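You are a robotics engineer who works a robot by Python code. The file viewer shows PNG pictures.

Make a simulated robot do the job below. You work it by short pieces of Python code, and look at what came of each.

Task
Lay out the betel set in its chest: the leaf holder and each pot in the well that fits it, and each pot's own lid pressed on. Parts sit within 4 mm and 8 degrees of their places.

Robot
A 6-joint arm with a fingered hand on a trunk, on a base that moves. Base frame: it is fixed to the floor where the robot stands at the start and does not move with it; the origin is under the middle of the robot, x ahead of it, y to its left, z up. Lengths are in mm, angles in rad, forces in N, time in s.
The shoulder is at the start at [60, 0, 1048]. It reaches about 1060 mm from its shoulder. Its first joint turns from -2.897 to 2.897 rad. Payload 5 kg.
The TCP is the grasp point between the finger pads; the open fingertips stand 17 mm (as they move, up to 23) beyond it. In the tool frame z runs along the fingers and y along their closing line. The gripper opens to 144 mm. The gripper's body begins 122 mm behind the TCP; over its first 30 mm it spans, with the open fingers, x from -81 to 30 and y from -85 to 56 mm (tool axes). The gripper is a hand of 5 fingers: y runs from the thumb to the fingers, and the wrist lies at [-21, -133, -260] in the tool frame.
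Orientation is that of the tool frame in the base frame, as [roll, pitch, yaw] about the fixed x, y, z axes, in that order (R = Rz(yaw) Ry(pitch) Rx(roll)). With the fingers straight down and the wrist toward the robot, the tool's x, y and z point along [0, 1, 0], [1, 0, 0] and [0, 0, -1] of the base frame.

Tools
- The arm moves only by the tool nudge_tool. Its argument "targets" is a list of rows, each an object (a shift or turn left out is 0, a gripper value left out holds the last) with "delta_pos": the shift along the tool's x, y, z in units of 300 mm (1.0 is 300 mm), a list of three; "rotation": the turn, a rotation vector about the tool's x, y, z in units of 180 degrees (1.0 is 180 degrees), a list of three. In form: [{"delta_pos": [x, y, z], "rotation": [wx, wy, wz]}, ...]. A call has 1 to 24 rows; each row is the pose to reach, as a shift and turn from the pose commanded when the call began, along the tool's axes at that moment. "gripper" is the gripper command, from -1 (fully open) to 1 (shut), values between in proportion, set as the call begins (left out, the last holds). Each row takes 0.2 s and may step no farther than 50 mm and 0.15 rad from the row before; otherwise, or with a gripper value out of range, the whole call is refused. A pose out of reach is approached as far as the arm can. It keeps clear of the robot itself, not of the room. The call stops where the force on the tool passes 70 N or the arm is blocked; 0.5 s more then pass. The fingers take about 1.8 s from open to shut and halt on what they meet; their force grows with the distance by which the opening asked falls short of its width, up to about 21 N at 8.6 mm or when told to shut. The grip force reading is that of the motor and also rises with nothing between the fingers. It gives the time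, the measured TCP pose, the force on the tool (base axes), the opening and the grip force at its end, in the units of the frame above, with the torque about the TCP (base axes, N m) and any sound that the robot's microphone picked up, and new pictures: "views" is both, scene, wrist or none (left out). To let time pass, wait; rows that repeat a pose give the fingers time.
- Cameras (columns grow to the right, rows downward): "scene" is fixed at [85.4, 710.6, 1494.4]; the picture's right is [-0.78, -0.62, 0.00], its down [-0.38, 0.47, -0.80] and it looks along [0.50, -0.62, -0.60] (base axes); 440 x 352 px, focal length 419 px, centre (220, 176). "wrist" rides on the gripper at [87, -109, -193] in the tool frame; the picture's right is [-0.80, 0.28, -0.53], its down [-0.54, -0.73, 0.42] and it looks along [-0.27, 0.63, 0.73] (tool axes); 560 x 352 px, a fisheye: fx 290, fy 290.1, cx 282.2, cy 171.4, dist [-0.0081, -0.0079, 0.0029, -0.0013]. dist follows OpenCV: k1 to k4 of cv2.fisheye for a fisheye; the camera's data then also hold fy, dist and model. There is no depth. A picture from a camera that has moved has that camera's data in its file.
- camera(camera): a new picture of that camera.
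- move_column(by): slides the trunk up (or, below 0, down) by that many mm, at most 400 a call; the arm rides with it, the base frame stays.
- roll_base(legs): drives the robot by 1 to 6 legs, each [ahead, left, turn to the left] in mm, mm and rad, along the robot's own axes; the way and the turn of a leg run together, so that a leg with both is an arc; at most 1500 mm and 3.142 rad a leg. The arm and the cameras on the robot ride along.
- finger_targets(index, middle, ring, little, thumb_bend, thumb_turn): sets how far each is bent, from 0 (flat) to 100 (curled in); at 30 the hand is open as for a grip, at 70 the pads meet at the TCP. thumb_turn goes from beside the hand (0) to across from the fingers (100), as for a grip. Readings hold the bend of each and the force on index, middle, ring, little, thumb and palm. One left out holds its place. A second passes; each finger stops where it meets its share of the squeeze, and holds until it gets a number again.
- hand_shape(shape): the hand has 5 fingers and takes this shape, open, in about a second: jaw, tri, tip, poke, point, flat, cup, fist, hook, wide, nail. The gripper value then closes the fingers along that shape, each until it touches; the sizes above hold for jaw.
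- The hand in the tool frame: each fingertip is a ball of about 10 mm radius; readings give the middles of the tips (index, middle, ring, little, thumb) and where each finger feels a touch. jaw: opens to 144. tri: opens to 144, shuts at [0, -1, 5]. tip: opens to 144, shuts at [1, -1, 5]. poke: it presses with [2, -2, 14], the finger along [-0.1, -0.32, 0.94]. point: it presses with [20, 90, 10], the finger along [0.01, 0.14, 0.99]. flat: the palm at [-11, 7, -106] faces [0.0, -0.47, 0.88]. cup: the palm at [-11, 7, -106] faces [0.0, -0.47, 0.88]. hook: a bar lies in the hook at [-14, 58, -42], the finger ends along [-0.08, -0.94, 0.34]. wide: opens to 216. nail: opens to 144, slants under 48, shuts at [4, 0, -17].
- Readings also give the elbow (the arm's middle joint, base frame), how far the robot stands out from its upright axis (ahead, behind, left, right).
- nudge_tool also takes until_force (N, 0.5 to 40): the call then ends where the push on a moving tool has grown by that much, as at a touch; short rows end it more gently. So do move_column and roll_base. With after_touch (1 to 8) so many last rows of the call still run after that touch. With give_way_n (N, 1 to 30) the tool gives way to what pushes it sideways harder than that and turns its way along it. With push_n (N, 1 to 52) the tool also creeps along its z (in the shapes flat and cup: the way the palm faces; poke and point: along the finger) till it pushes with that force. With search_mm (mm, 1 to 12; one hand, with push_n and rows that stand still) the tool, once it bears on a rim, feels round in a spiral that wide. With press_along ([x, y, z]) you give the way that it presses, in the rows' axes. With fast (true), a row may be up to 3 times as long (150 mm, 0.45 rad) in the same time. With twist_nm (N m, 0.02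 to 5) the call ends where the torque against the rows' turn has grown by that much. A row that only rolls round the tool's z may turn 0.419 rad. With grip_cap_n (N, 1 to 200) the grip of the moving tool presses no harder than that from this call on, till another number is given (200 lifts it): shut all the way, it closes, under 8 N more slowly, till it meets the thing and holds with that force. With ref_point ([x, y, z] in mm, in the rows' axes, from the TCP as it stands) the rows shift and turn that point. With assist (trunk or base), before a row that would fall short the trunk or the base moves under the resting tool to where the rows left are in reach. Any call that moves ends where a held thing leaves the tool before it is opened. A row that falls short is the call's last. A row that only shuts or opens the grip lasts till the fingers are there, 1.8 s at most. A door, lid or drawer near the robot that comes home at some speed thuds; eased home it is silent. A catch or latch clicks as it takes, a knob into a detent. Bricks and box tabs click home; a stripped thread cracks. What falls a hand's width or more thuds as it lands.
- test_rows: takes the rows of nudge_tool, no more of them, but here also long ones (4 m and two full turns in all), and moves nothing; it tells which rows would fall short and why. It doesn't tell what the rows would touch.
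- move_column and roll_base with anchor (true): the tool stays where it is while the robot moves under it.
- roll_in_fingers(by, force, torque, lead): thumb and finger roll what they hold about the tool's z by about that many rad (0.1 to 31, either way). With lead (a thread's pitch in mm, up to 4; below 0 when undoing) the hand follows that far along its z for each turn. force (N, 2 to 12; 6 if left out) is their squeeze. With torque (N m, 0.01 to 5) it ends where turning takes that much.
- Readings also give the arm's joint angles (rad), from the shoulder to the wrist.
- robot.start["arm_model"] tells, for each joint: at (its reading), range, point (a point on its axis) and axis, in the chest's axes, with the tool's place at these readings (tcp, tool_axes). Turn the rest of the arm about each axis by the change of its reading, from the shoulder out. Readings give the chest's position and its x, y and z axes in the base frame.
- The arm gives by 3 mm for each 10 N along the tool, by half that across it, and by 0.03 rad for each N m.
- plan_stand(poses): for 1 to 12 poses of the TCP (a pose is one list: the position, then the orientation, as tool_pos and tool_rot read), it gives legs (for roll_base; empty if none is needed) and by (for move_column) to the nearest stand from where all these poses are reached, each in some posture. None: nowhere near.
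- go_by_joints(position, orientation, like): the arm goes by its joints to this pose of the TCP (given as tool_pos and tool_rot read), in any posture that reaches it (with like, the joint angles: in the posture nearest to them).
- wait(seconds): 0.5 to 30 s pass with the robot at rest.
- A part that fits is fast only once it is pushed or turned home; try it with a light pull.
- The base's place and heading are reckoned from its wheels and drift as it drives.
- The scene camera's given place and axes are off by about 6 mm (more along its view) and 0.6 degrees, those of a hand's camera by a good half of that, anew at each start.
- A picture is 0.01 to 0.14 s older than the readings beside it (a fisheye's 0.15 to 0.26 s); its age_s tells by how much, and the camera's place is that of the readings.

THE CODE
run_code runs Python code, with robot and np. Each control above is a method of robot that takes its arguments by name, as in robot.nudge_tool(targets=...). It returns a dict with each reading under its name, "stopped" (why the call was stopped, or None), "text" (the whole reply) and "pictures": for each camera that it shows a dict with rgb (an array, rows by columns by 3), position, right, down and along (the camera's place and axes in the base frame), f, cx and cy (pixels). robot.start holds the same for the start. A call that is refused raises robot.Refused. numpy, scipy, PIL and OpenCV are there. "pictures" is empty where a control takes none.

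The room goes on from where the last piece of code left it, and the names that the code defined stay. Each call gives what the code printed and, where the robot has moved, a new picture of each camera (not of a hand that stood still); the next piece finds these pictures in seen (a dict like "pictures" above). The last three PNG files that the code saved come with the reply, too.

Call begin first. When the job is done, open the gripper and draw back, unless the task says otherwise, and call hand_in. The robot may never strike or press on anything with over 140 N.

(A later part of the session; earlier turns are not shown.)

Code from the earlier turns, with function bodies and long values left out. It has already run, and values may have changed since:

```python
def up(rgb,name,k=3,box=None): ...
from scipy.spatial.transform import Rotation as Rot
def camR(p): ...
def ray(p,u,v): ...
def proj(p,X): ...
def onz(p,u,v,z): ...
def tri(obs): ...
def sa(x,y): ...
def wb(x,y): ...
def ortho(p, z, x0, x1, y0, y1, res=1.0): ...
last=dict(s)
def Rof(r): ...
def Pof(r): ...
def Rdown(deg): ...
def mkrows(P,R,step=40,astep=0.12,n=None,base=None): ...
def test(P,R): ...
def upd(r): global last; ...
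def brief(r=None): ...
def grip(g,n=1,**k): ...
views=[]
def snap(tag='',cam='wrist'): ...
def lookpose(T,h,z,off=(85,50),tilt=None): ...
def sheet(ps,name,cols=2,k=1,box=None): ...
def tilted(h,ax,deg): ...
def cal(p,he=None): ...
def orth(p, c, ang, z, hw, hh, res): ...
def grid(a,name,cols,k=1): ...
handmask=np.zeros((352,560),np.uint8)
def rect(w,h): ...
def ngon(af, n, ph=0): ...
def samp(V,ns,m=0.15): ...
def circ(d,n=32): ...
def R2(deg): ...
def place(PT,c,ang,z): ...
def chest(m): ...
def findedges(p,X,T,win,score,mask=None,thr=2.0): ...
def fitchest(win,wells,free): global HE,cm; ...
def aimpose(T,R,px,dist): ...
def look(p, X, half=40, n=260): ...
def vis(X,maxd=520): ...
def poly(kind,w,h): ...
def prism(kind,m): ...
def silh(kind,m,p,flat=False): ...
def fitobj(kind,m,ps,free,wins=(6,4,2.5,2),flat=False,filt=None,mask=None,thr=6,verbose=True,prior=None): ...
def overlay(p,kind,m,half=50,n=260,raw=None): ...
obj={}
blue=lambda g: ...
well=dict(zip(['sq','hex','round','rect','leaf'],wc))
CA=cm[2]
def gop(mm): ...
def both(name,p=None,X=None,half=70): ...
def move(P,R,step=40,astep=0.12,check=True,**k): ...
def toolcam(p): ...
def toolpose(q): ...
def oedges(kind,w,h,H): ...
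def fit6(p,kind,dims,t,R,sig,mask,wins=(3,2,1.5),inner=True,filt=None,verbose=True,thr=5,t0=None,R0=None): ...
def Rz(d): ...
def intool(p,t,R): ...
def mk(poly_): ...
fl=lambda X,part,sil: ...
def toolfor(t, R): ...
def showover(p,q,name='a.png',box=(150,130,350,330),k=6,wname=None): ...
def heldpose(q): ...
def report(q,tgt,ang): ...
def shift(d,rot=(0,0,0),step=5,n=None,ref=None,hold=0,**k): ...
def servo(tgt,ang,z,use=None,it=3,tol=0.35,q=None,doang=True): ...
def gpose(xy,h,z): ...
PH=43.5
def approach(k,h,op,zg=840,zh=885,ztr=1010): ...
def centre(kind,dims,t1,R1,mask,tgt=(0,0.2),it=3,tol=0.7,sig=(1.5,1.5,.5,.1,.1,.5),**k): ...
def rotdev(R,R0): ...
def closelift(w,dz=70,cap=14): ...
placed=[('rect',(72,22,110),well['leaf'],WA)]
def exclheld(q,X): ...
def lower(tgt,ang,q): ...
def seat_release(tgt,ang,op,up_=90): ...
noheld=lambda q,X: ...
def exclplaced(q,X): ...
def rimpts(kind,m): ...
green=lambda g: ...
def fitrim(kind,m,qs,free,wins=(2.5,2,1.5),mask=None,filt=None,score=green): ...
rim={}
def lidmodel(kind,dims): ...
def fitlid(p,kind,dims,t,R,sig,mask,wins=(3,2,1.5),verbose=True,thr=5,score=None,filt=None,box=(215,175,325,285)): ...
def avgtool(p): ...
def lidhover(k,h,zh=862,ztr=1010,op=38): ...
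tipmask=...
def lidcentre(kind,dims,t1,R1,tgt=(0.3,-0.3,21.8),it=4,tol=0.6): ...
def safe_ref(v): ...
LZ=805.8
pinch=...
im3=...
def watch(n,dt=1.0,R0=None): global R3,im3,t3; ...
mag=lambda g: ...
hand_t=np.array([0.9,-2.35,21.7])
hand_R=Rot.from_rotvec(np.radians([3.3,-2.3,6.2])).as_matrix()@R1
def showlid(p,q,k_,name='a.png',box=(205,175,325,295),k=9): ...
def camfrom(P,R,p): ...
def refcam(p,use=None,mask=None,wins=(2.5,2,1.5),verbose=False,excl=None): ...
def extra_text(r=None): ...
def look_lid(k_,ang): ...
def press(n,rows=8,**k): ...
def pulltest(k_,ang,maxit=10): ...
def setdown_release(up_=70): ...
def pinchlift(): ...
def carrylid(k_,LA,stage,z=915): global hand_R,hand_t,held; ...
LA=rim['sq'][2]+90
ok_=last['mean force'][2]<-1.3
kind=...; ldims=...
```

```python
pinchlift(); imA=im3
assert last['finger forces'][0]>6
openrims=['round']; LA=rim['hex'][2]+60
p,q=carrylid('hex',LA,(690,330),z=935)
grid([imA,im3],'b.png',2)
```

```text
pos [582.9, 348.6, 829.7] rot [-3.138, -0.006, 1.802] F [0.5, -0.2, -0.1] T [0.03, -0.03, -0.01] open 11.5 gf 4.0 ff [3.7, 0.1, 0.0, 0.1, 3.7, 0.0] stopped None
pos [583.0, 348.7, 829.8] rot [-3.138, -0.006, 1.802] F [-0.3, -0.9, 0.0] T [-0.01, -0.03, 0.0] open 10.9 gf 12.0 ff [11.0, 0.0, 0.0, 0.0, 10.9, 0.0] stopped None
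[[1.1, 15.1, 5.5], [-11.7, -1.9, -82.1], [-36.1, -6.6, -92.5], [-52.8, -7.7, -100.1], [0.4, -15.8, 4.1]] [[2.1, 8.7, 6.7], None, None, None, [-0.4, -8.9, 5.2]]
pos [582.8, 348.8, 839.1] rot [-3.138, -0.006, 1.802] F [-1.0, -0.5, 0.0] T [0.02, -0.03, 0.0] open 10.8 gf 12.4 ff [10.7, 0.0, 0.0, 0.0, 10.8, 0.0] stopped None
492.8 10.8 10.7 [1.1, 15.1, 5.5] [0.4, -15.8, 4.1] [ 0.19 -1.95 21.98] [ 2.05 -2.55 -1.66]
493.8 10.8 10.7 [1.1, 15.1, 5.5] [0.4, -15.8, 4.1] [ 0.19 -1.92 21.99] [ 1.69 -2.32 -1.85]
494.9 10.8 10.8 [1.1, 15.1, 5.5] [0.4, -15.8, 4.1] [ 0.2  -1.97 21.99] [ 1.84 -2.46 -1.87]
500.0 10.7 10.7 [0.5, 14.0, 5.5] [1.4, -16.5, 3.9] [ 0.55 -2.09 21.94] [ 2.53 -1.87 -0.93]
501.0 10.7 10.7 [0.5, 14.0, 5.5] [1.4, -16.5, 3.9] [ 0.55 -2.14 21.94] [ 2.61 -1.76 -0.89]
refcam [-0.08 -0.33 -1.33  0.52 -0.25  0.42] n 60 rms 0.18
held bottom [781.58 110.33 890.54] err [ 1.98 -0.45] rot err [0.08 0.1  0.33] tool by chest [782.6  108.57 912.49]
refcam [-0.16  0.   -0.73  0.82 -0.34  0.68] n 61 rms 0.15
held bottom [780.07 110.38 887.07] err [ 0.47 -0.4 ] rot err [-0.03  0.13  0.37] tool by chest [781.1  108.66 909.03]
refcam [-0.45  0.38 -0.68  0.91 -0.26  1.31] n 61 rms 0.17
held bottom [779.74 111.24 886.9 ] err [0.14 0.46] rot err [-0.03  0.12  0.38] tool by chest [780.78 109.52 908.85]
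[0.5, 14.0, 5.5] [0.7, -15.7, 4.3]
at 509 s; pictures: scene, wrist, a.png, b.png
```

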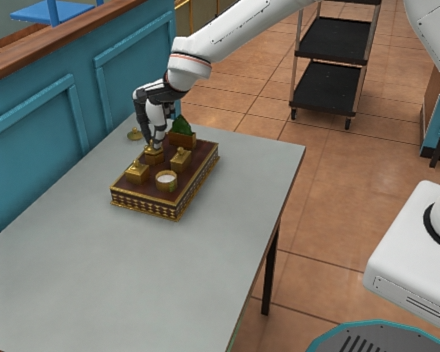

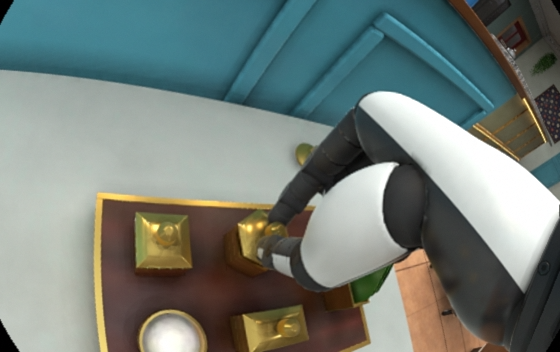

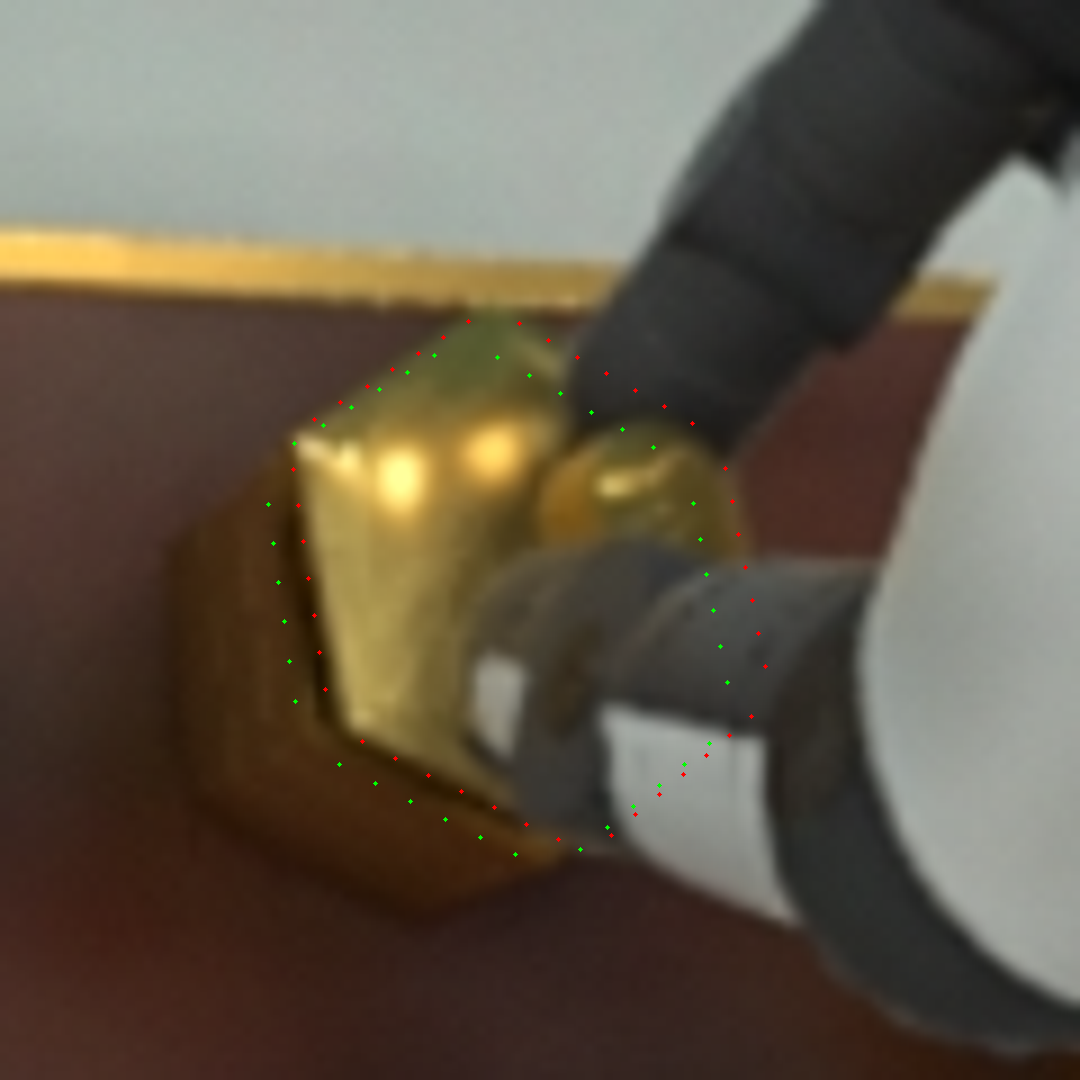

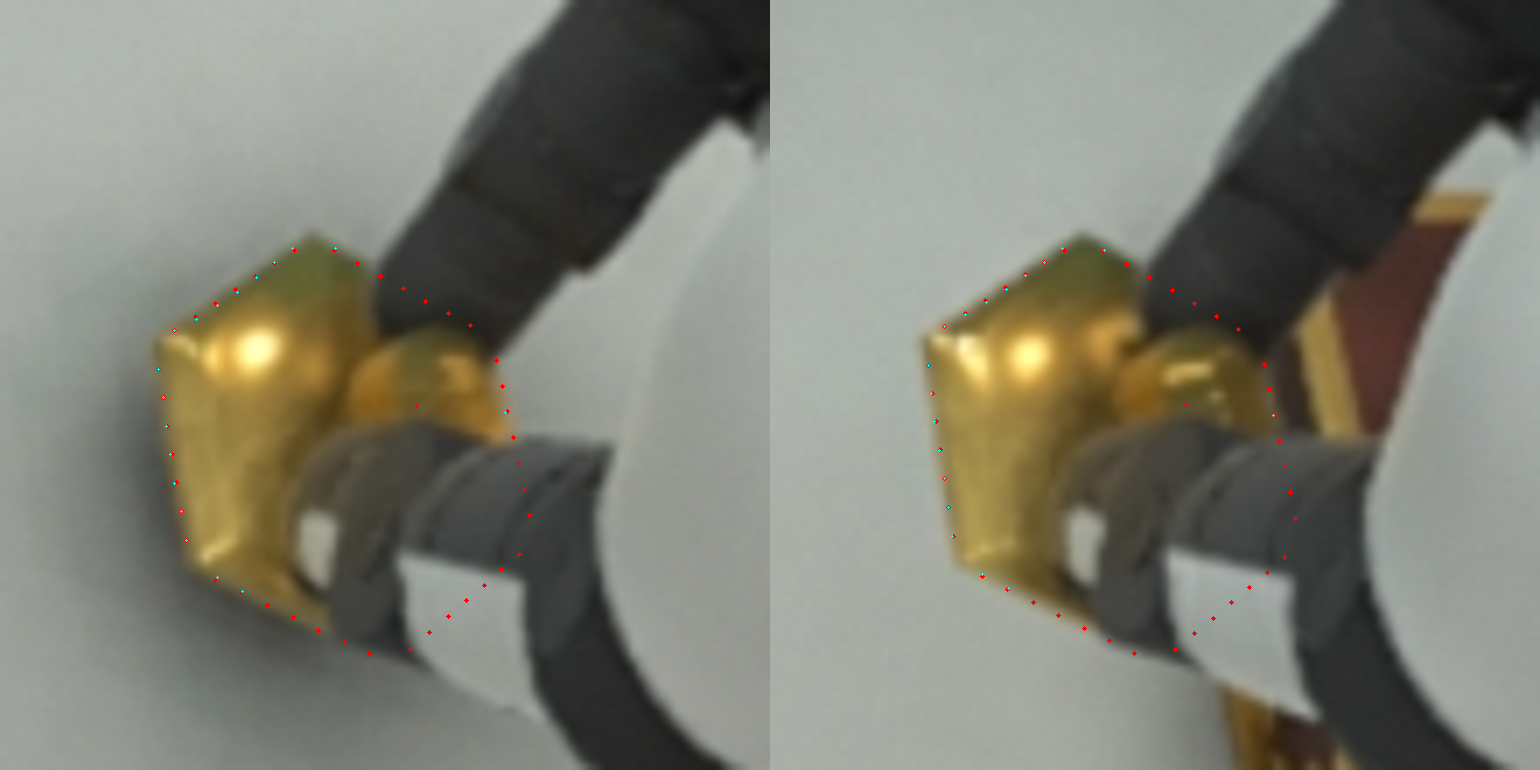

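```python
r=shift([0,-0.2,-10],step=0.8,until_force=3); brief()
p,q=look_lid('hex',LA); t,R=heldpose(q)
if t[2]<883.0 and np.linalg.norm(t[:2]-rim['hex'][:2])<1.5:
    press(8); press(15,rows=10)
    p,q=look_lid('hex',LA); extra_text()
```

```text
STOP stopped in row 4: the force on the tool changed by as much as was asked; the commanded pose now lies on the row's line, as far along as the tool got
pos [779.3, 111.6, 909.4] rot [3.105, -0.043, 1.348] F [-0.1, 0.0, 0.5] T [-0.02, -0.04, 0.01] open 10.5 gf 12.1 ff [11.4, 0.0, 0.0, 0.1, 10.7, 0.1] stopped stopped in row 4: the force on the tool changed by as much as was asked; the commanded pose now lies on the row's line, as far along as the tool got
meanF [-0.13, -0.1, 0.46] [0.5, 14.0, 5.5] [0.7, -15.7, 4.3]
held bottom [779.22 111.26 886.3 ] err [-0.38  0.47] rot err [-0.02  0.03  0.36] tool by chest [780.22 109.53 908.26]
at 511 s; pictures: scene, wrist, a.png
```

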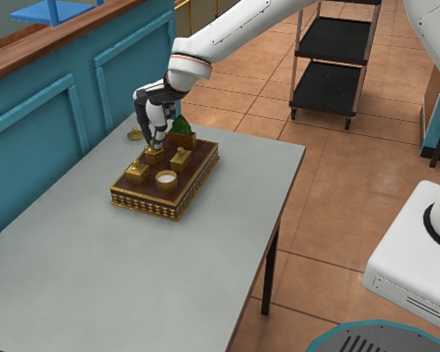

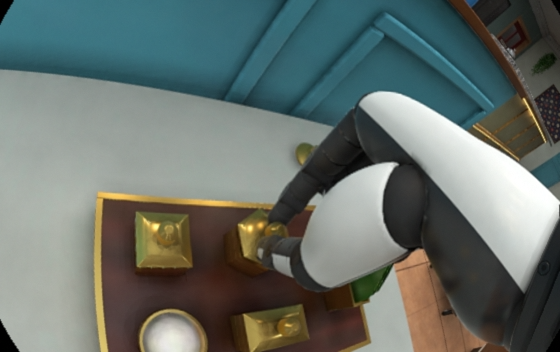

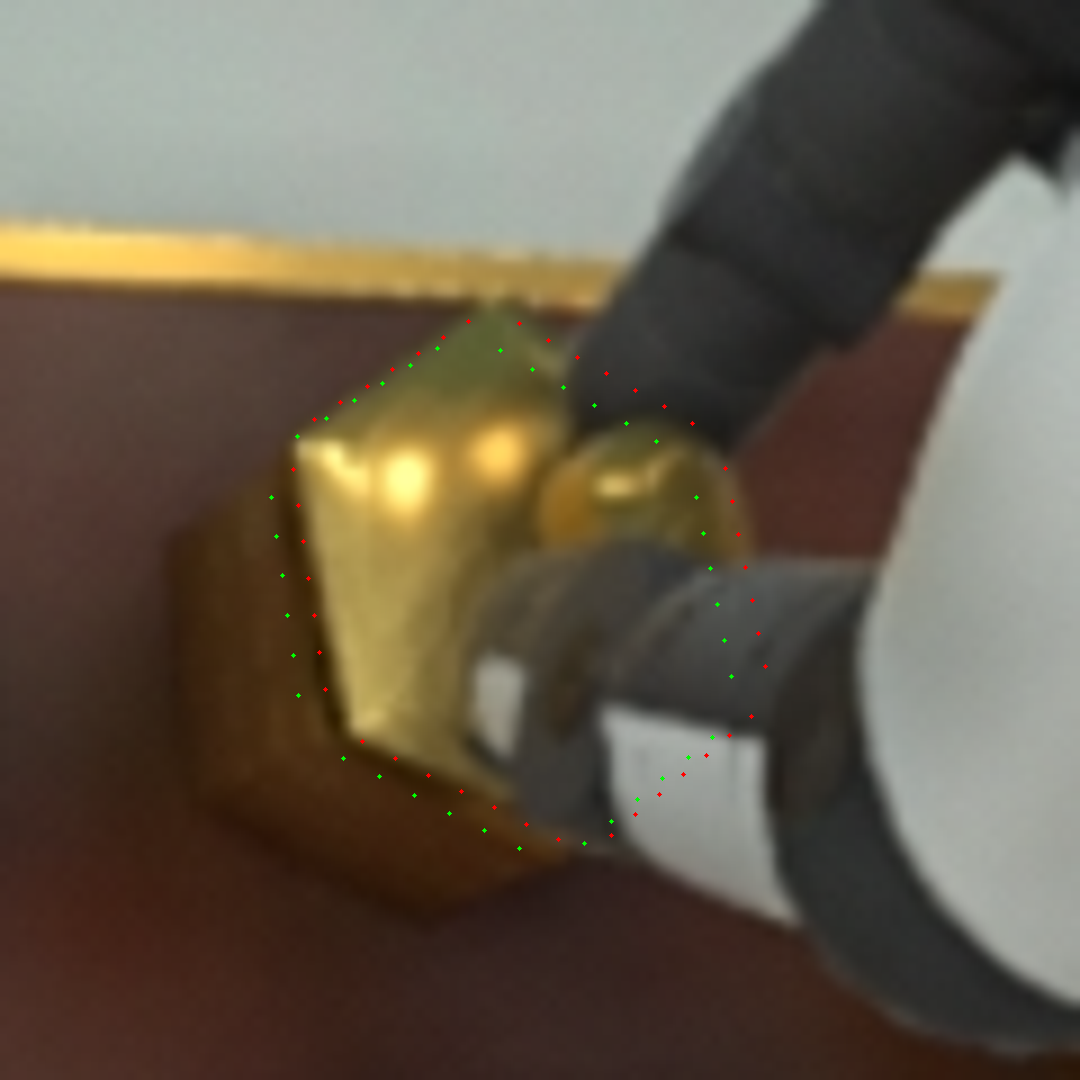

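```python
shift([0.7,-0.4,1.5],n=2)
p,q=look_lid('hex',LA)
tB,RB,imB=fitlid(toolcam(p),kind,ldims,hand_t,hand_R,[.4,.6,.2,1.5,1.5,3],pinch,score=green,wins=(1.5,1.25),thr=6); print(tB,hand_t,rotdev(RB,hand_R))
t,R=heldpose(q); d=rim['hex'][:2]+[0.2,0]-t[:2]
r=shift([d[0]*.7,d[1]*.7,-1],until_force=3)
r=shift([0,0,-9],step=0.8,until_force=3); brief()
p,q=look_lid('hex',LA); t,R=heldpose(q)
```

```text
meanF [0.02, 0.2, -0.33] [0.5, 14.0, 5.5] [1.0, -15.9, 3.6]
held bottom [778.71 111.58 886.73] err [-0.89  0.8 ] rot err [0.06 0.14 0.38] tool by chest [779.74 109.83 908.68]
lid d [ 0.79 -0.28  0.05  0.22 -0.17  1.73] n 18 rms 0.19
[ 0.35 -1.3  21.9 ] [ 0.55 -2.14 21.94] [-0.09  0.29 -1.72]
STOP stopped in row 9: the force on the tool changed by as much as was asked; the commanded pose now lies on the row's line, as far along as the tool got
pos [780.2, 109.1, 904.1] rot [3.11, -0.042, 1.346] F [-0.9, -0.1, 0.1] T [0.0, 0.07, 0.0] open 10.4 gf 11.9 ff [10.4, 0.0, 0.1, 0.0, 12.4, 0.1] stopped stopped in row 9: the force on the tool changed by as much as was asked; the commanded pose now lies on the row's line, as far along as the tool got
meanF [-1.28, 0.36, 0.23] [0.5, 14.0, 5.5] [0.5, -17.1, 4.5]
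held bottom [779.47 110.81 881.73] err [-0.13  0.03] rot err [-0.01  0.24  0.32] tool by chest [780.55 109.08 903.68]
at 516 s; pictures: scene, wrist, a.png
```

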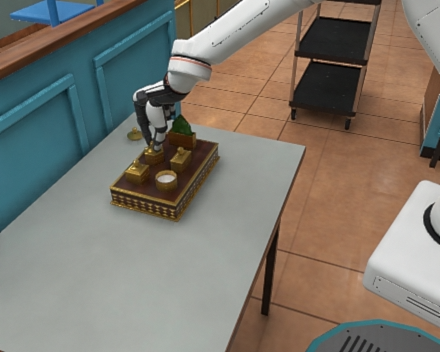

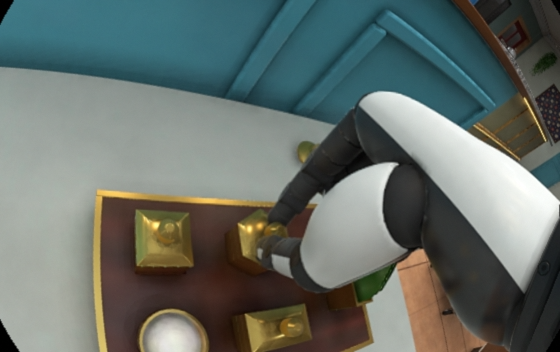

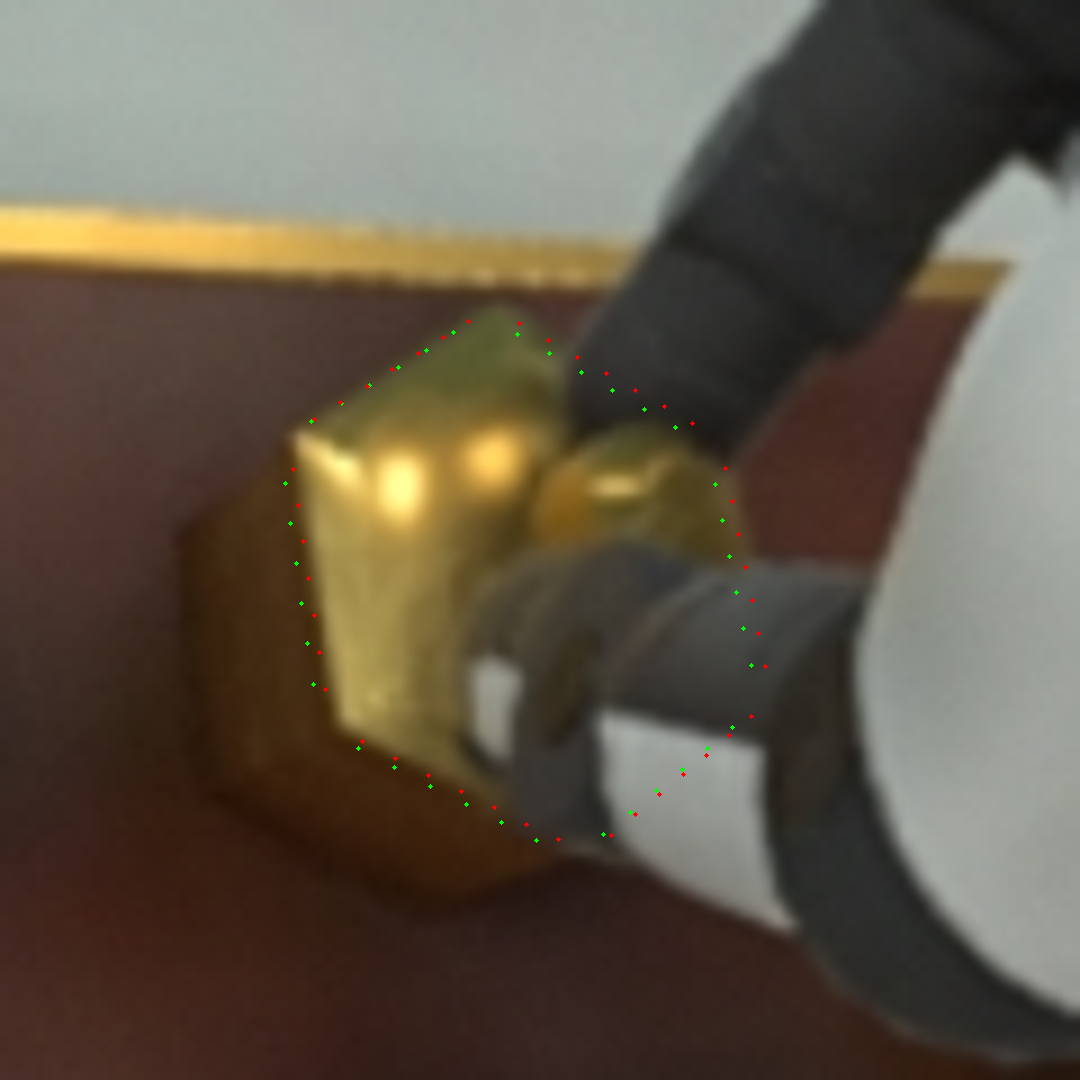

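```python
press(8); r=press(15,rows=10); snapped='snap' in r['text']
p,q=look_lid('hex',LA); extra_text()
if snapped:
    p,q=pulltest('hex',LA)
```

```text
pos [780.7, 109.4, 903.6] rot [3.107, -0.043, 1.346] F [-3.3, 1.1, 7.5] T [-0.01, 0.13, -0.05] open 11.1 gf 12.0 ff [11.0, 0.1, 0.0, 0.0, 16.9, 0.0] stopped None
  >> ['mean force: [-2.96, 0.27, 6.53]']
pos [780.3, 110.2, 903.5] rot [3.105, -0.046, 1.345] F [-3.5, 0.5, 13.9] T [0.0, 0.18, -0.04] open 11.8 gf 12.4 ff [12.4, 0.1, 0.1, 0.0, 22.0, 0.0] stopped None
  >> ['mean force: [-3.78, 0.7, 13.66]', 'heard: snap']
meanF [-3.17, 0.3, 14.83] [0.3, 13.9, 4.9] [0.5, -17.1, 4.5]
held bottom [780.16 111.45 881.24] err [0.56 0.66] rot err [0.17 0.04 0.34] tool by chest [781.16 109.64 903.19]
  >> ['mean force: [-3.17, 0.3, 14.83]']
[779.1, 108.4, 905.1] [-0.43, 0.05, -2.23]
[781.1, 109.9, 906.0] [-0.72, 0.06, -2.21]
meanF [-0.92, 0.17, -2.15] [0.3, 13.9, 4.9] [0.5, -17.1, 4.5]
held bottom [779.73 111.3  883.38] err [0.13 0.52] rot err [0.01 0.19 0.36] tool by chest [780.79 109.56 905.33]
at 526 s; pictures: scene, wrist, a.png
```

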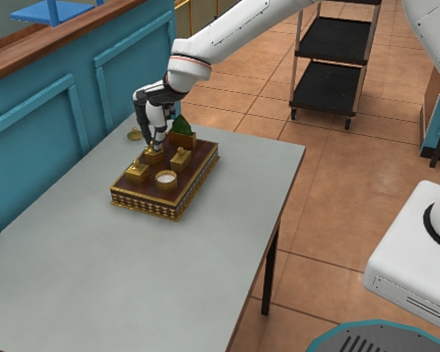

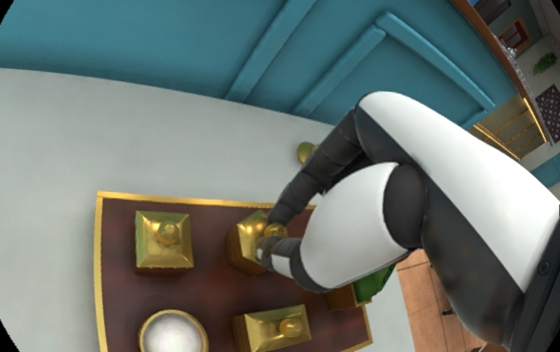

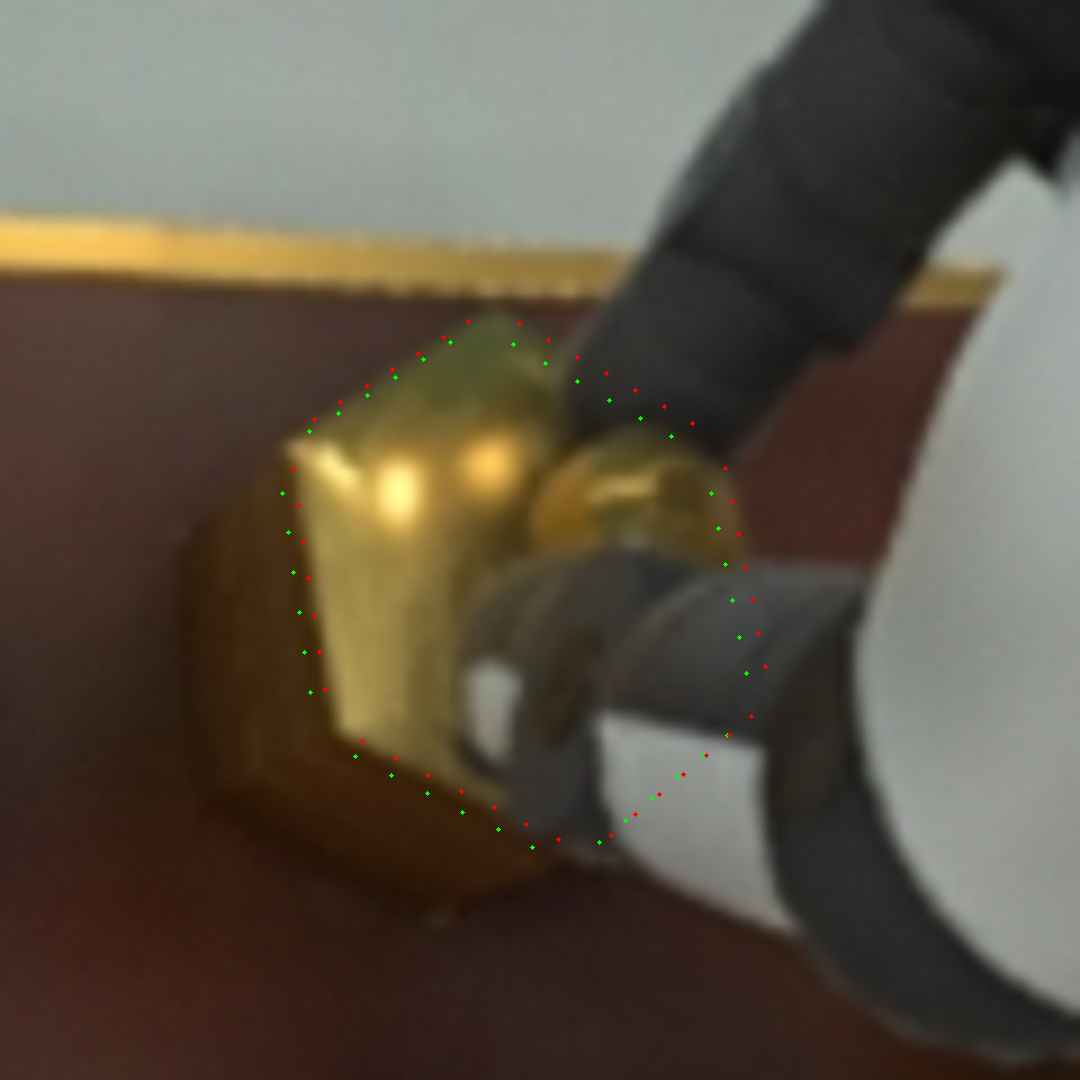

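```python
pa=setdown_release(up_=90)
placed[3]=('hex',(48,48,PH+8),well['hex'],CA)
m=obj['roundlid'][1]
for h in (-30,-15,0,15):
    for z in (828,900,990):
        print(h,z,test(*gpose(m[:2],h,z))[:150].split('\n')[0])
ims=[]
for z in (900,1000,1050,1100,1150):
    pass
sheet([views[0],views[3],views[7],views[19]],'a.png',2,1.5)
```

```text
STOP stopped in row 7: the force on the tool changed by as much as was asked; the commanded pose now lies on the row's line, as far along as the tool got
pos [779.2, 110.0, 904.6] rot [3.107, -0.043, 1.347] F [-0.2, -0.1, 0.8] T [0.01, 0.04, -0.01] open 10.8 gf 12.5 ff [10.6, 0.0, 0.0, 0.0, 12.4, 0.1] stopped stopped in row 7: the force on the tool changed by as much as was asked; the commanded pose now lies on the row's line, as far along as the tool got
  >> ["stopped in row 7: the force on the tool changed by as much as was asked; the commanded pose now lies on the row's line, as far along as the tool got"]
[-0.87, -0.11, 1.09]
pos [779.4, 110.1, 904.4] rot [3.106, -0.043, 1.346] F [-0.8, 1.0, 0.8] T [-0.02, 0.01, 0.02] open 39.1 gf 0.0 ff [0.0, 0.0, 0.1, 0.0, 0.1, 0.1] stopped None
  >> ['mean force: [-0.34, 0.13, 0.15]']
-30 828 would fall short: row 1 (row 1: the arm is stretched; short by 23.0 mm and 0.017 rad; no clear posture reaches the last pose from here; it does with t
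-30 900 would fall short: row 1 (row 1: the arm is stretched; short by 20.0 mm and 0.017 rad; no clear posture reaches the last pose from here; it does with t
-30 990 would fall short: row 1 (row 1: the arm is stretched; short by 28.0 mm and 0.035 rad; no clear posture reaches the last pose from here; it does with t
-15 828 would fall short: row 1 (row 1: the arm is stretched; short by 11.0 mm and 0.0 rad; no clear posture reaches the last pose from here; it does with the
-15 900 would fall short: row 1 (row 1: the arm is stretched; short by 9.0 mm and 0.0 rad; no clear posture reaches the last pose from here; it does with the 
-15 990 would fall short: row 1 (row 1: the arm is stretched; short by 19.0 mm and 0.0 rad; no clear posture reaches the last pose from here; it does with the
0 828 would fall short: row 1 (row 1: the arm is stretched; short by 11.0 mm and 0.0 rad; no clear posture reaches the last pose from here; it does with the
0 900 would fall short: row 1 (row 1: the arm is stretched; short by 10.0 mm and 0.017 rad; no clear posture reaches the last pose from here; it does with t
0 990 would fall short: row 1 (row 1: the arm is stretched; short by 19.0 mm and 0.017 rad; no clear posture reaches the last pose from here; it does with t
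15 828 would fall short: row 1 (row 1: the arm is stretched; short by 23.0 mm and 0.035 rad; no clear posture reaches the last pose from here; it does with t
15 900 would fall short: row 1 (row 1: the arm is stretched; short by 20.0 mm and 0.035 rad; no clear posture reaches the last pose from here; it does with t
15 990 would fall short: row 1 (row 1: the arm is stretched; short by 28.0 mm and 0.07 rad; no clear posture reaches the last pose from here; it does with th
at 534 s; pictures: scene, wrist, a.png
```

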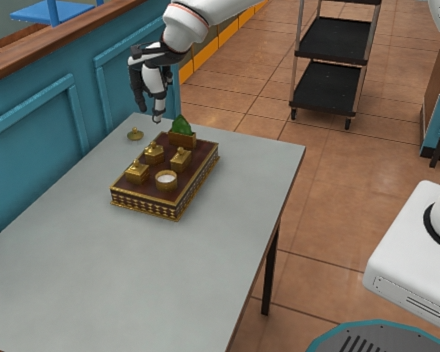

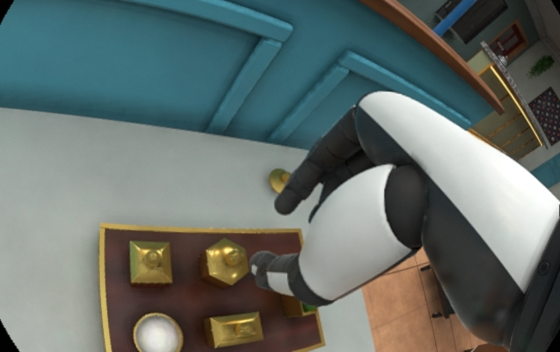

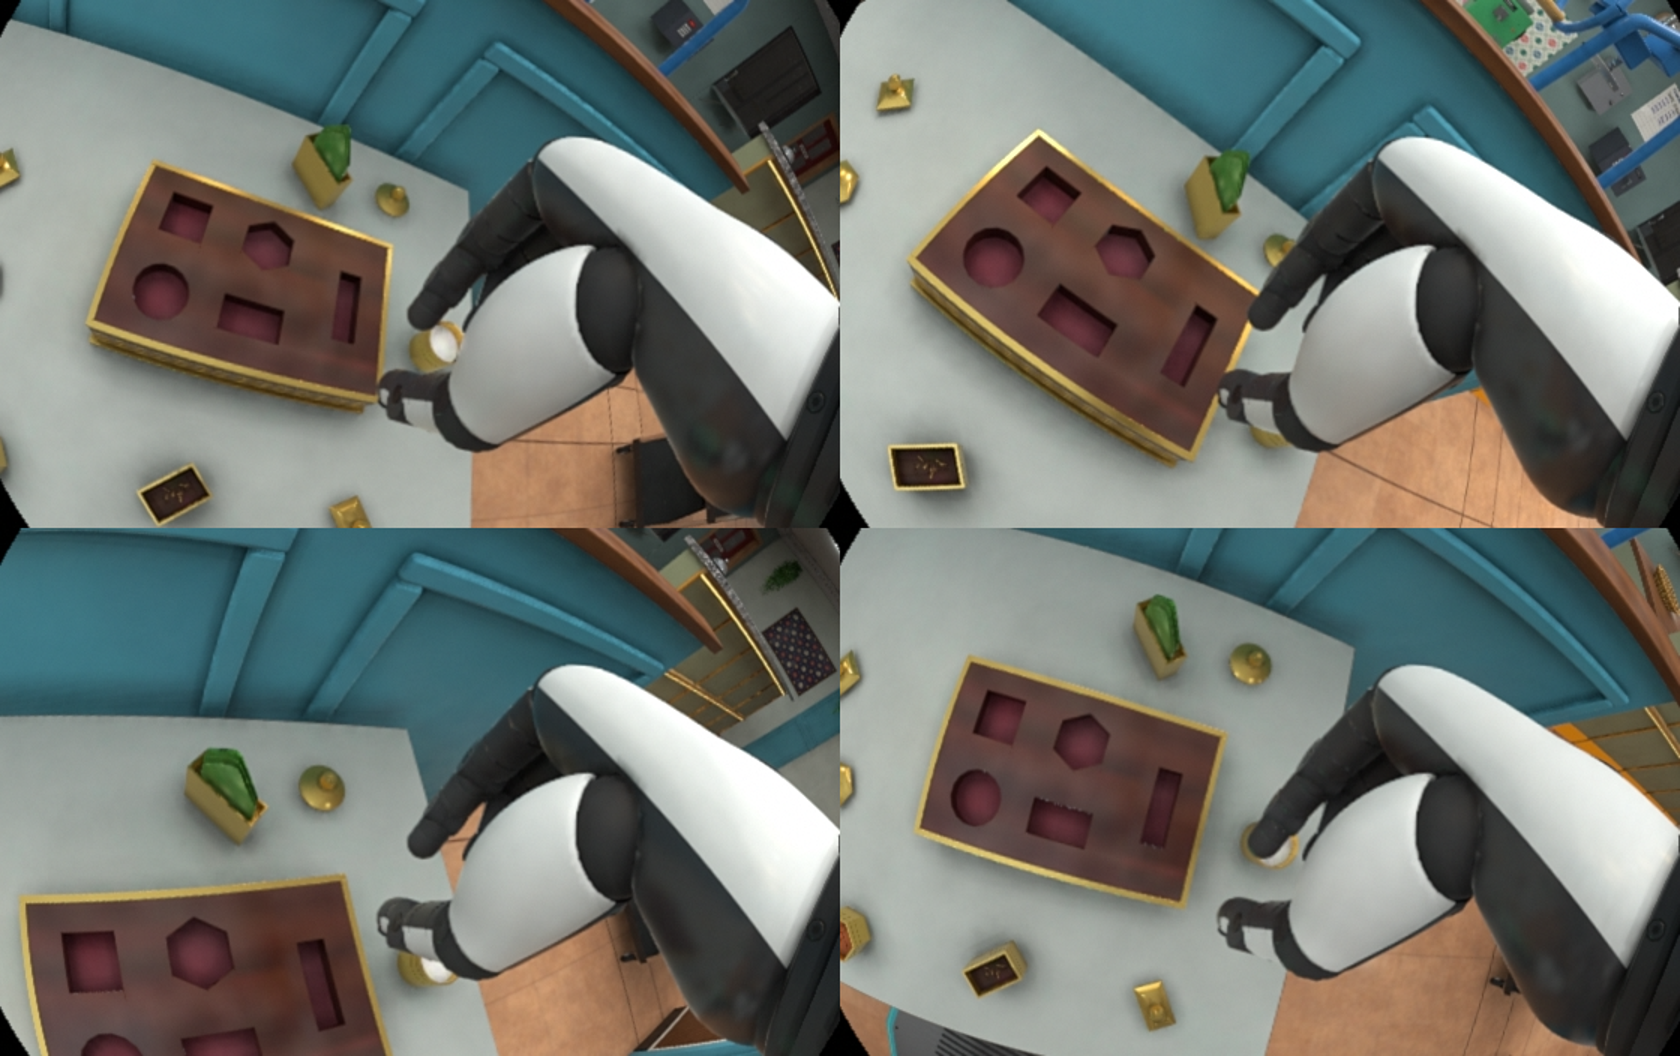

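```python
print(tri([(cal(views[0]),748/1.5,190/1.5),(cal(views[7]),719/1.5,120/1.5)]))
print(tri([(cal(views[0]),497/1.5,45/1.5),(cal(views[7]),415/1.5,27/1.5),(cal(views[3]),590/1.5,105/1.5)]))
def tpose(xy,h,z,tilt=8):
    R=Rdown(h)@Rot.from_rotvec([np.radians(tilt),0,0]).as_matrix(); return np.array([xy[0],xy[1],z]),R
print(tpose(m[:2],0,828)[1])
for tl in (-8,8):
  for h in (-12,-5):
    for z in (828,900,990):
        P,R=tpose(m[:2],h,z,tl); print(tl,h,z,R[:,2],test(P,R)[:110].split('\n')[0])
```

```text
(array([1251.27, -515.92, 1124.54]), [0.2335928390506958, 0.2604285400012692])
(array([1074.49,   34.71, 1027.98]), [1.8712636303895471, 1.3508389865068822, 1.689669830424392])
[[ 0.    0.99 -0.14]
 [ 1.    0.    0.  ]
 [ 0.   -0.14 -0.99]]
-8 -12 828 [ 0.14 -0.03 -0.99] every row is in reach
-8 -12 900 [ 0.14 -0.03 -0.99] every row is in reach
-8 -12 990 [ 0.14 -0.03 -0.99] every row is in reach
-8 -5 828 [ 0.14 -0.01 -0.99] every row is in reach
-8 -5 900 [ 0.14 -0.01 -0.99] every row is in reach
-8 -5 990 [ 0.14 -0.01 -0.99] every row is in reach
8 -12 828 [-0.14  0.03 -0.99] would fall short: row 1 (row 1: the arm is stretched; short by 50.0 mm and 0.035 rad; no clear posture reaches
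8 -12 900 [-0.14  0.03 -0.99] would fall short: row 1 (row 1: the arm is stretched; short by 46.0 mm and 0.035 rad; no clear posture reaches
8 -12 990 [-0.14  0.03 -0.99] would fall short: row 1 (row 1: the arm is stretched; short by 50.0 mm and 0.035 rad; no clear posture reaches
8 -5 828 [-0.14  0.01 -0.99] would fall short: row 1 (row 1: the arm is stretched; short by 49.0 mm and 0.035 rad; no clear posture reaches
8 -5 900 [-0.14  0.01 -0.99] would fall short: row 1 (row 1: the arm is stretched; short by 46.0 mm and 0.035 rad; no clear posture reaches
8 -5 990 [-0.14  0.01 -0.99] would fall short: row 1 (row 1: the arm is stretched; short by 50.0 mm and 0.052 rad; no clear posture reaches
at 534 s; pictures: scene, wrist
```

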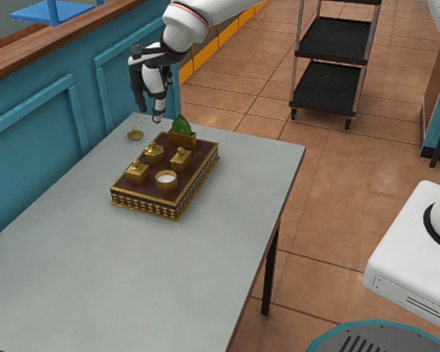

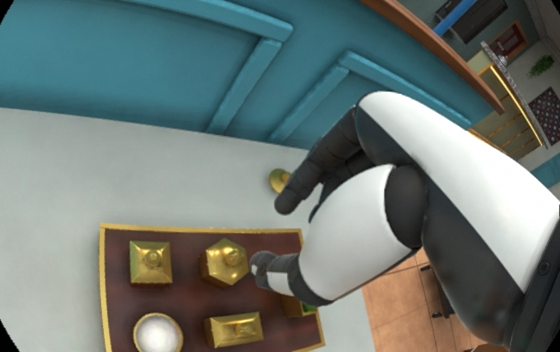

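```python
k='roundlid'; kind,m=obj[k]; ldims=np.array([51.5,51.5])
_,Rt=tpose(m[:2],-8,0,-7); upt=Rt.T@[0,0,1.]
tgt=np.array([0.6,-1.0,5.0])-17*upt; Pg=np.r_[m[:2],LZ]-Rt@tgt; print(tgt,Pg)
move([*Pof(last)[:2],1000],Rof(last))
move([930,15,990],Rt,step=25,astep=.06); brief()
move(Pg+[0,0,100],Rt,step=12,until_force=4); brief()
move(Pg+[0,0,32],Rt,step=12,until_force=4); brief()
p=snap('hover'); Pq,Rq=avgtool(p); t=Rq.T@(np.r_[m[:2],LZ]-Pq); R=Rq.T@Rz(0); print(t)
t1,R1,im1=fitlid(toolcam(p),kind,ldims,t,R,[1.5,1.5,.6,.2,.2,.01],handmask,box=(195,185,305,295)); print(t1)
grid([im1],'a.png',1)
```

```text
[ 0.6  -3.07 21.87] [969.02  12.27 827.88]
pos [931.4, 17.3, 989.1] rot [3.02, -0.001, 1.43] F [0.2, -0.3, -0.3] T [0.01, 0.0, 0.02] open 39.1 gf 0.0 ff [0.0, 0.0, 0.1, 0.0, 0.0, 0.0] stopped None
pos [968.4, 10.5, 925.6] rot [3.022, -0.003, 1.43] F [-0.4, 0.0, -0.2] T [0.0, 0.03, -0.03] open 39.1 gf 0.1 ff [0.0, 0.1, 0.1, 0.0, 0.1, 0.0] stopped None
pos [968.5, 12.8, 863.6] rot [3.016, 0.006, 1.431] F [-0.8, 0.1, -0.4] T [0.01, 0.01, 0.02] open 39.1 gf 0.1 ff [0.0, 0.0, 0.2, 0.1, 0.0, 0.0] stopped None
[-0.59 -6.71 57.6 ]
lid d [ 0.02  0.05  0.56 -0.08 -0.19 -0.  ] n 24 rms 0.38
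[-0.55 -6.56 57.05]
at 545 s; pictures: scene, wrist, a.png
```

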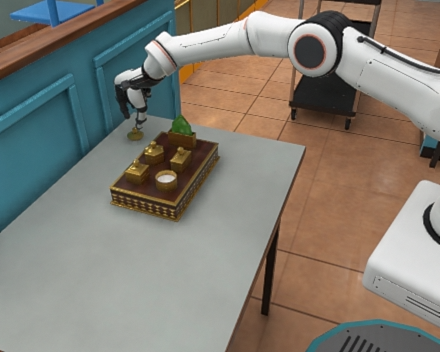

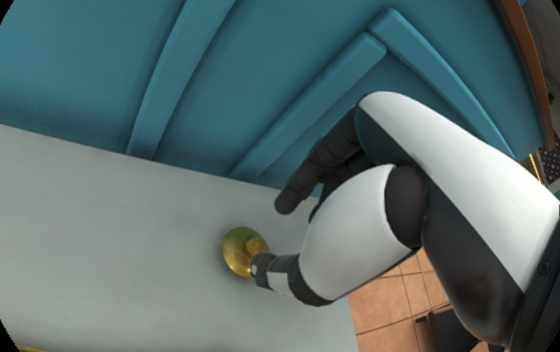

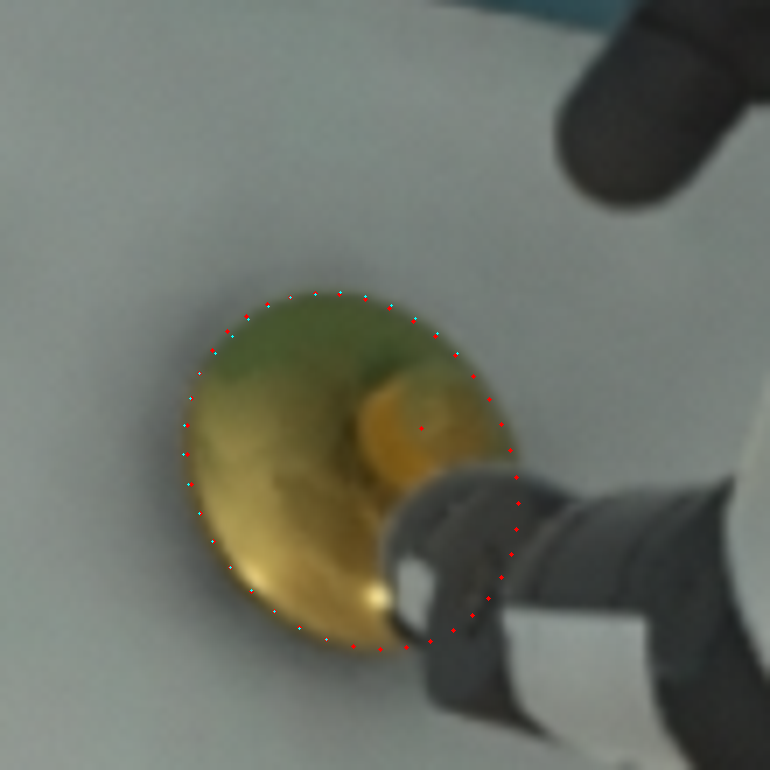

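```python
tgt=np.array([0.6,-1.0,5.6])-17*upt
t1,R1,im2=lidcentre(kind,ldims,t1,R1,tgt=tuple(tgt),tol=.7)
assert np.linalg.norm((t1-tgt)[:2])<1.3 and last['stopped'] is None
pinchlift(); grid([im2,im3],'a.png',2)
```

```text
pos [969.7, 12.4, 828.7] rot [3.016, 0.004, 1.431] F [0.1, -0.5, -0.8] T [-0.03, -0.04, 0.02] open 39.1 gf 0.0 ff [0.0, 0.0, 0.0, 0.0, 0.0, 0.1] stopped None
lid d [-0.31  0.79  0.41 -0.07 -0.03  0.  ] n 23 rms 0.35
in tool [ 1.32 -3.43 22.1 ] z by readings 22.65456395873673
pos [969.5, 12.1, 828.9] rot [3.016, 0.004, 1.431] F [-0.2, -0.2, -0.4] T [0.01, -0.01, -0.03] open 39.1 gf 0.0 ff [0.0, 0.0, 0.1, 0.0, 0.0, 0.1] stopped None
lid d [-0.17  0.3   0.49 -0.07 -0.04  0.  ] n 23 rms 0.38
in tool [ 0.86 -3.21 22.06] z by readings 22.65557246494859
pos [968.7, 11.8, 829.3] rot [3.016, 0.004, 1.431] F [-0.3, 0.0, 2.6] T [-0.01, 0.06, -0.01] open 18.0 gf 4.0 ff [2.7, 0.0, 0.0, 0.0, 2.7, 0.0] stopped None
pos [969.6, 11.6, 830.4] rot [3.016, 0.004, 1.431] F [0.0, 0.0, 4.8] T [0.0, 0.07, 0.01] open 15.3 gf 11.8 ff [10.6, 0.0, 0.1, 0.0, 10.1, 0.0] stopped None
[[-0.1, 14.8, 4.9], [-12.0, -4.1, -81.9], [-36.4, -7.0, -91.9], [-52.4, -8.0, -99.5], [0.3, -15.4, 2.9]] [[1.9, 8.9, 6.1], None, None, None, [1.4, -13.8, 9.1]]
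pos [968.7, 12.1, 836.2] rot [3.016, 0.004, 1.431] F [0.2, -0.4, -1.0] T [-0.02, 0.01, 0.02] open 15.1 gf 11.7 ff [9.5, 0.0, 0.1, 0.0, 9.6, 0.0] stopped None
553.1 15.1 9.4 [1.6, 14.5, 5.9] [0.3, -15.4, 2.9] [ 0.37 -1.55 22.14] [-7.04 -4.45 -0.53]
554.1 15.1 9.4 [1.6, 14.5, 5.9] [0.3, -15.4, 2.9] [ 0.61 -1.66 22.16] [-6.33 -3.81 -0.45]
555.1 15.1 9.4 [1.6, 14.5, 5.9] [0.3, -15.4, 2.9] [ 0.54 -1.56 22.15] [-6.61 -4.1  -0.49]
at 556 s; pictures: scene, wrist, a.png
```

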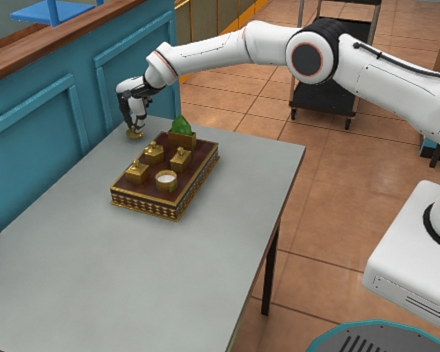

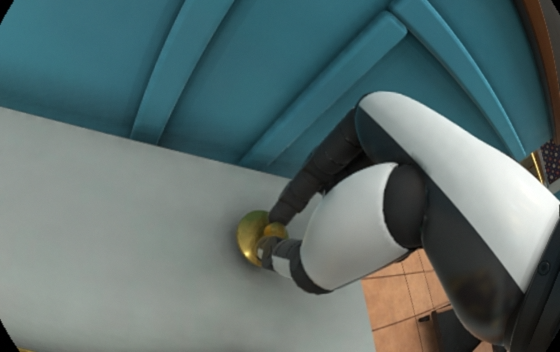

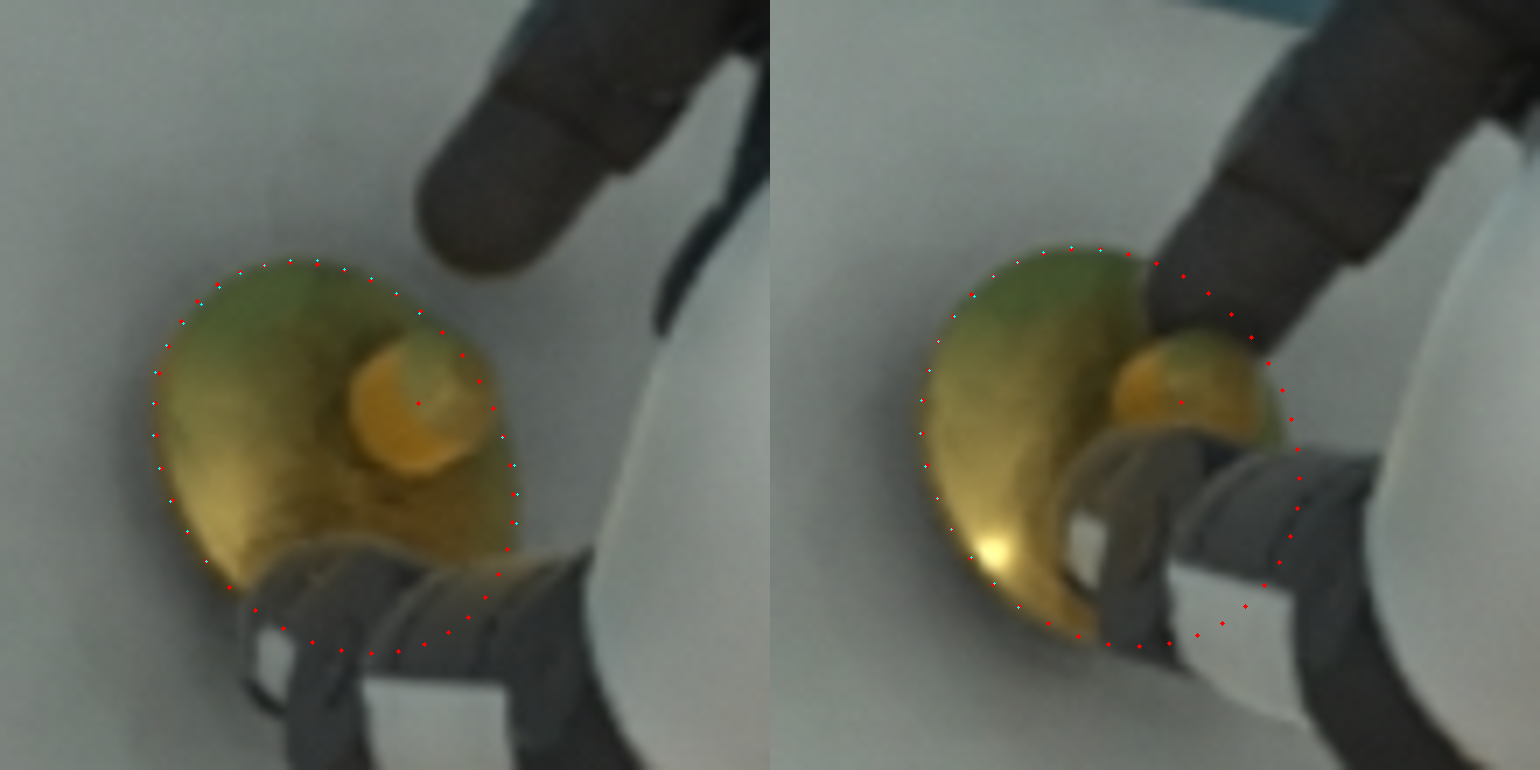

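```python
print(last.get('touch'))
shift([0,0,-10],step=1,until_force=2); brief()
grip(gop(38),3); brief()
shift([0,0,3],n=1); p=snap('pre'); Pq,Rq=avgtool(p); t=Rq.T@(np.r_[m[:2],LZ]-Pq); R=Rq.T@Rz(0); print(t)
t1,R1,im1=fitlid(toolcam(p),kind,ldims,t,R,[2,2,.6,.2,.2,.01],tipmask,wins=(5,3,2,1.5)); print(t1)
tgt=np.array([0.6,-1.0,8.0])-17*upt
t1,R1,im2=lidcentre(kind,ldims,t1,R1,tgt=tuple(tgt),tol=.7)
assert np.linalg.norm((t1-tgt)[:2])<1.3 and last['stopped'] is None
pinchlift(); print(last.get('touch')); grid([im2 if im2 is not None else im1,im3],'a.png',2)
```

```text
[[1.5, 8.5, 3.9], None, None, None, [0.7, -10.7, 6.0]]
STOP stopped in row 9: the force on the tool changed by as much as was asked; the commanded pose now lies on the row's line, as far along as the tool got
pos [970.0, 13.0, 831.1] rot [3.018, 0.002, 1.429] F [0.5, 0.2, 0.9] T [0.02, 0.05, -0.03] open 15.1 gf 12.1 ff [9.4, 0.1, 0.1, 0.1, 11.3, 0.0] stopped stopped in row 9: the force on the tool changed by as much as was asked; the commanded pose now lies on the row's line, as far along as the tool got
pos [970.3, 12.9, 830.8] rot [3.015, 0.003, 1.431] F [0.0, 0.6, 0.8] T [0.0, 0.04, -0.02] open 38.3 gf 0.0 ff [0.1, 0.0, 0.1, 0.0, 0.0, 0.0] stopped None
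[ 0.11 -5.41 27.26]
lid d [ 2.82  0.04  0.45 -0.09 -0.07  0.  ] n 23 rms 0.33
[ 0.52 -2.57 27.17]
pos [970.0, 11.7, 830.5] rot [3.015, 0.003, 1.431] F [1.0, -0.7, -0.1] T [0.0, -0.01, 0.0] open 38.3 gf 0.0 ff [0.1, 0.1, 0.0, 0.0, 0.0, 0.1] stopped None
lid d [ 0.34  0.29  0.29 -0.06 -0.04  0.  ] n 23 rms 0.33
in tool [ 0.92 -2.73 24.55] z by readings 24.71791872280039
pos [970.8, 11.8, 832.4] rot [3.015, 0.003, 1.431] F [-0.2, 0.1, 1.3] T [0.02, 0.03, -0.01] open 10.6 gf 4.2 ff [4.6, 0.0, 0.1, 0.0, 4.5, 0.0] stopped None
pos [970.6, 11.8, 832.2] rot [3.015, 0.003, 1.431] F [-0.1, 0.5, 2.2] T [0.04, 0.03, 0.0] open 10.7 gf 12.3 ff [11.4, 0.0, 0.0, 0.1, 12.7, 0.0] stopped None
[[1.6, 12.5, 5.9], [-11.5, -3.6, -82.4], [-35.0, -5.6, -92.2], [-51.8, -7.0, -100.2], [0.0, -17.2, 3.5]] [[0.9, 6.0, 3.9], None, None, None, [0.5, -11.3, 7.3]]
pos [970.8, 12.1, 840.1] rot [3.014, 0.003, 1.431] F [-0.4, -0.7, -1.2] T [-0.04, -0.01, 0.03] open 10.5 gf 12.9 ff [11.0, 0.1, 0.1, 0.0, 11.1, 0.0] stopped None
567.4 10.5 10.9 [1.6, 12.5, 5.9] [0.0, -17.2, 3.5] [ 0.68 -3.64 24.52] [-2.47 -4.44 -0.55]
568.4 10.5 10.9 [1.6, 12.5, 5.9] [0.0, -17.2, 3.5] [ 0.56 -3.38 24.49] [-2.76 -6.25 -0.78]
569.5 10.5 10.8 [1.6, 12.5, 5.9] [0.0, -17.2, 3.5] [ 0.73 -3.65 24.53] [-2.41 -4.32 -0.54]
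[[0.9, 6.4, 5.3], None, None, None, [1.3, -8.4, 4.6]]
at 570 s; pictures: scene, wrist, a.png
```

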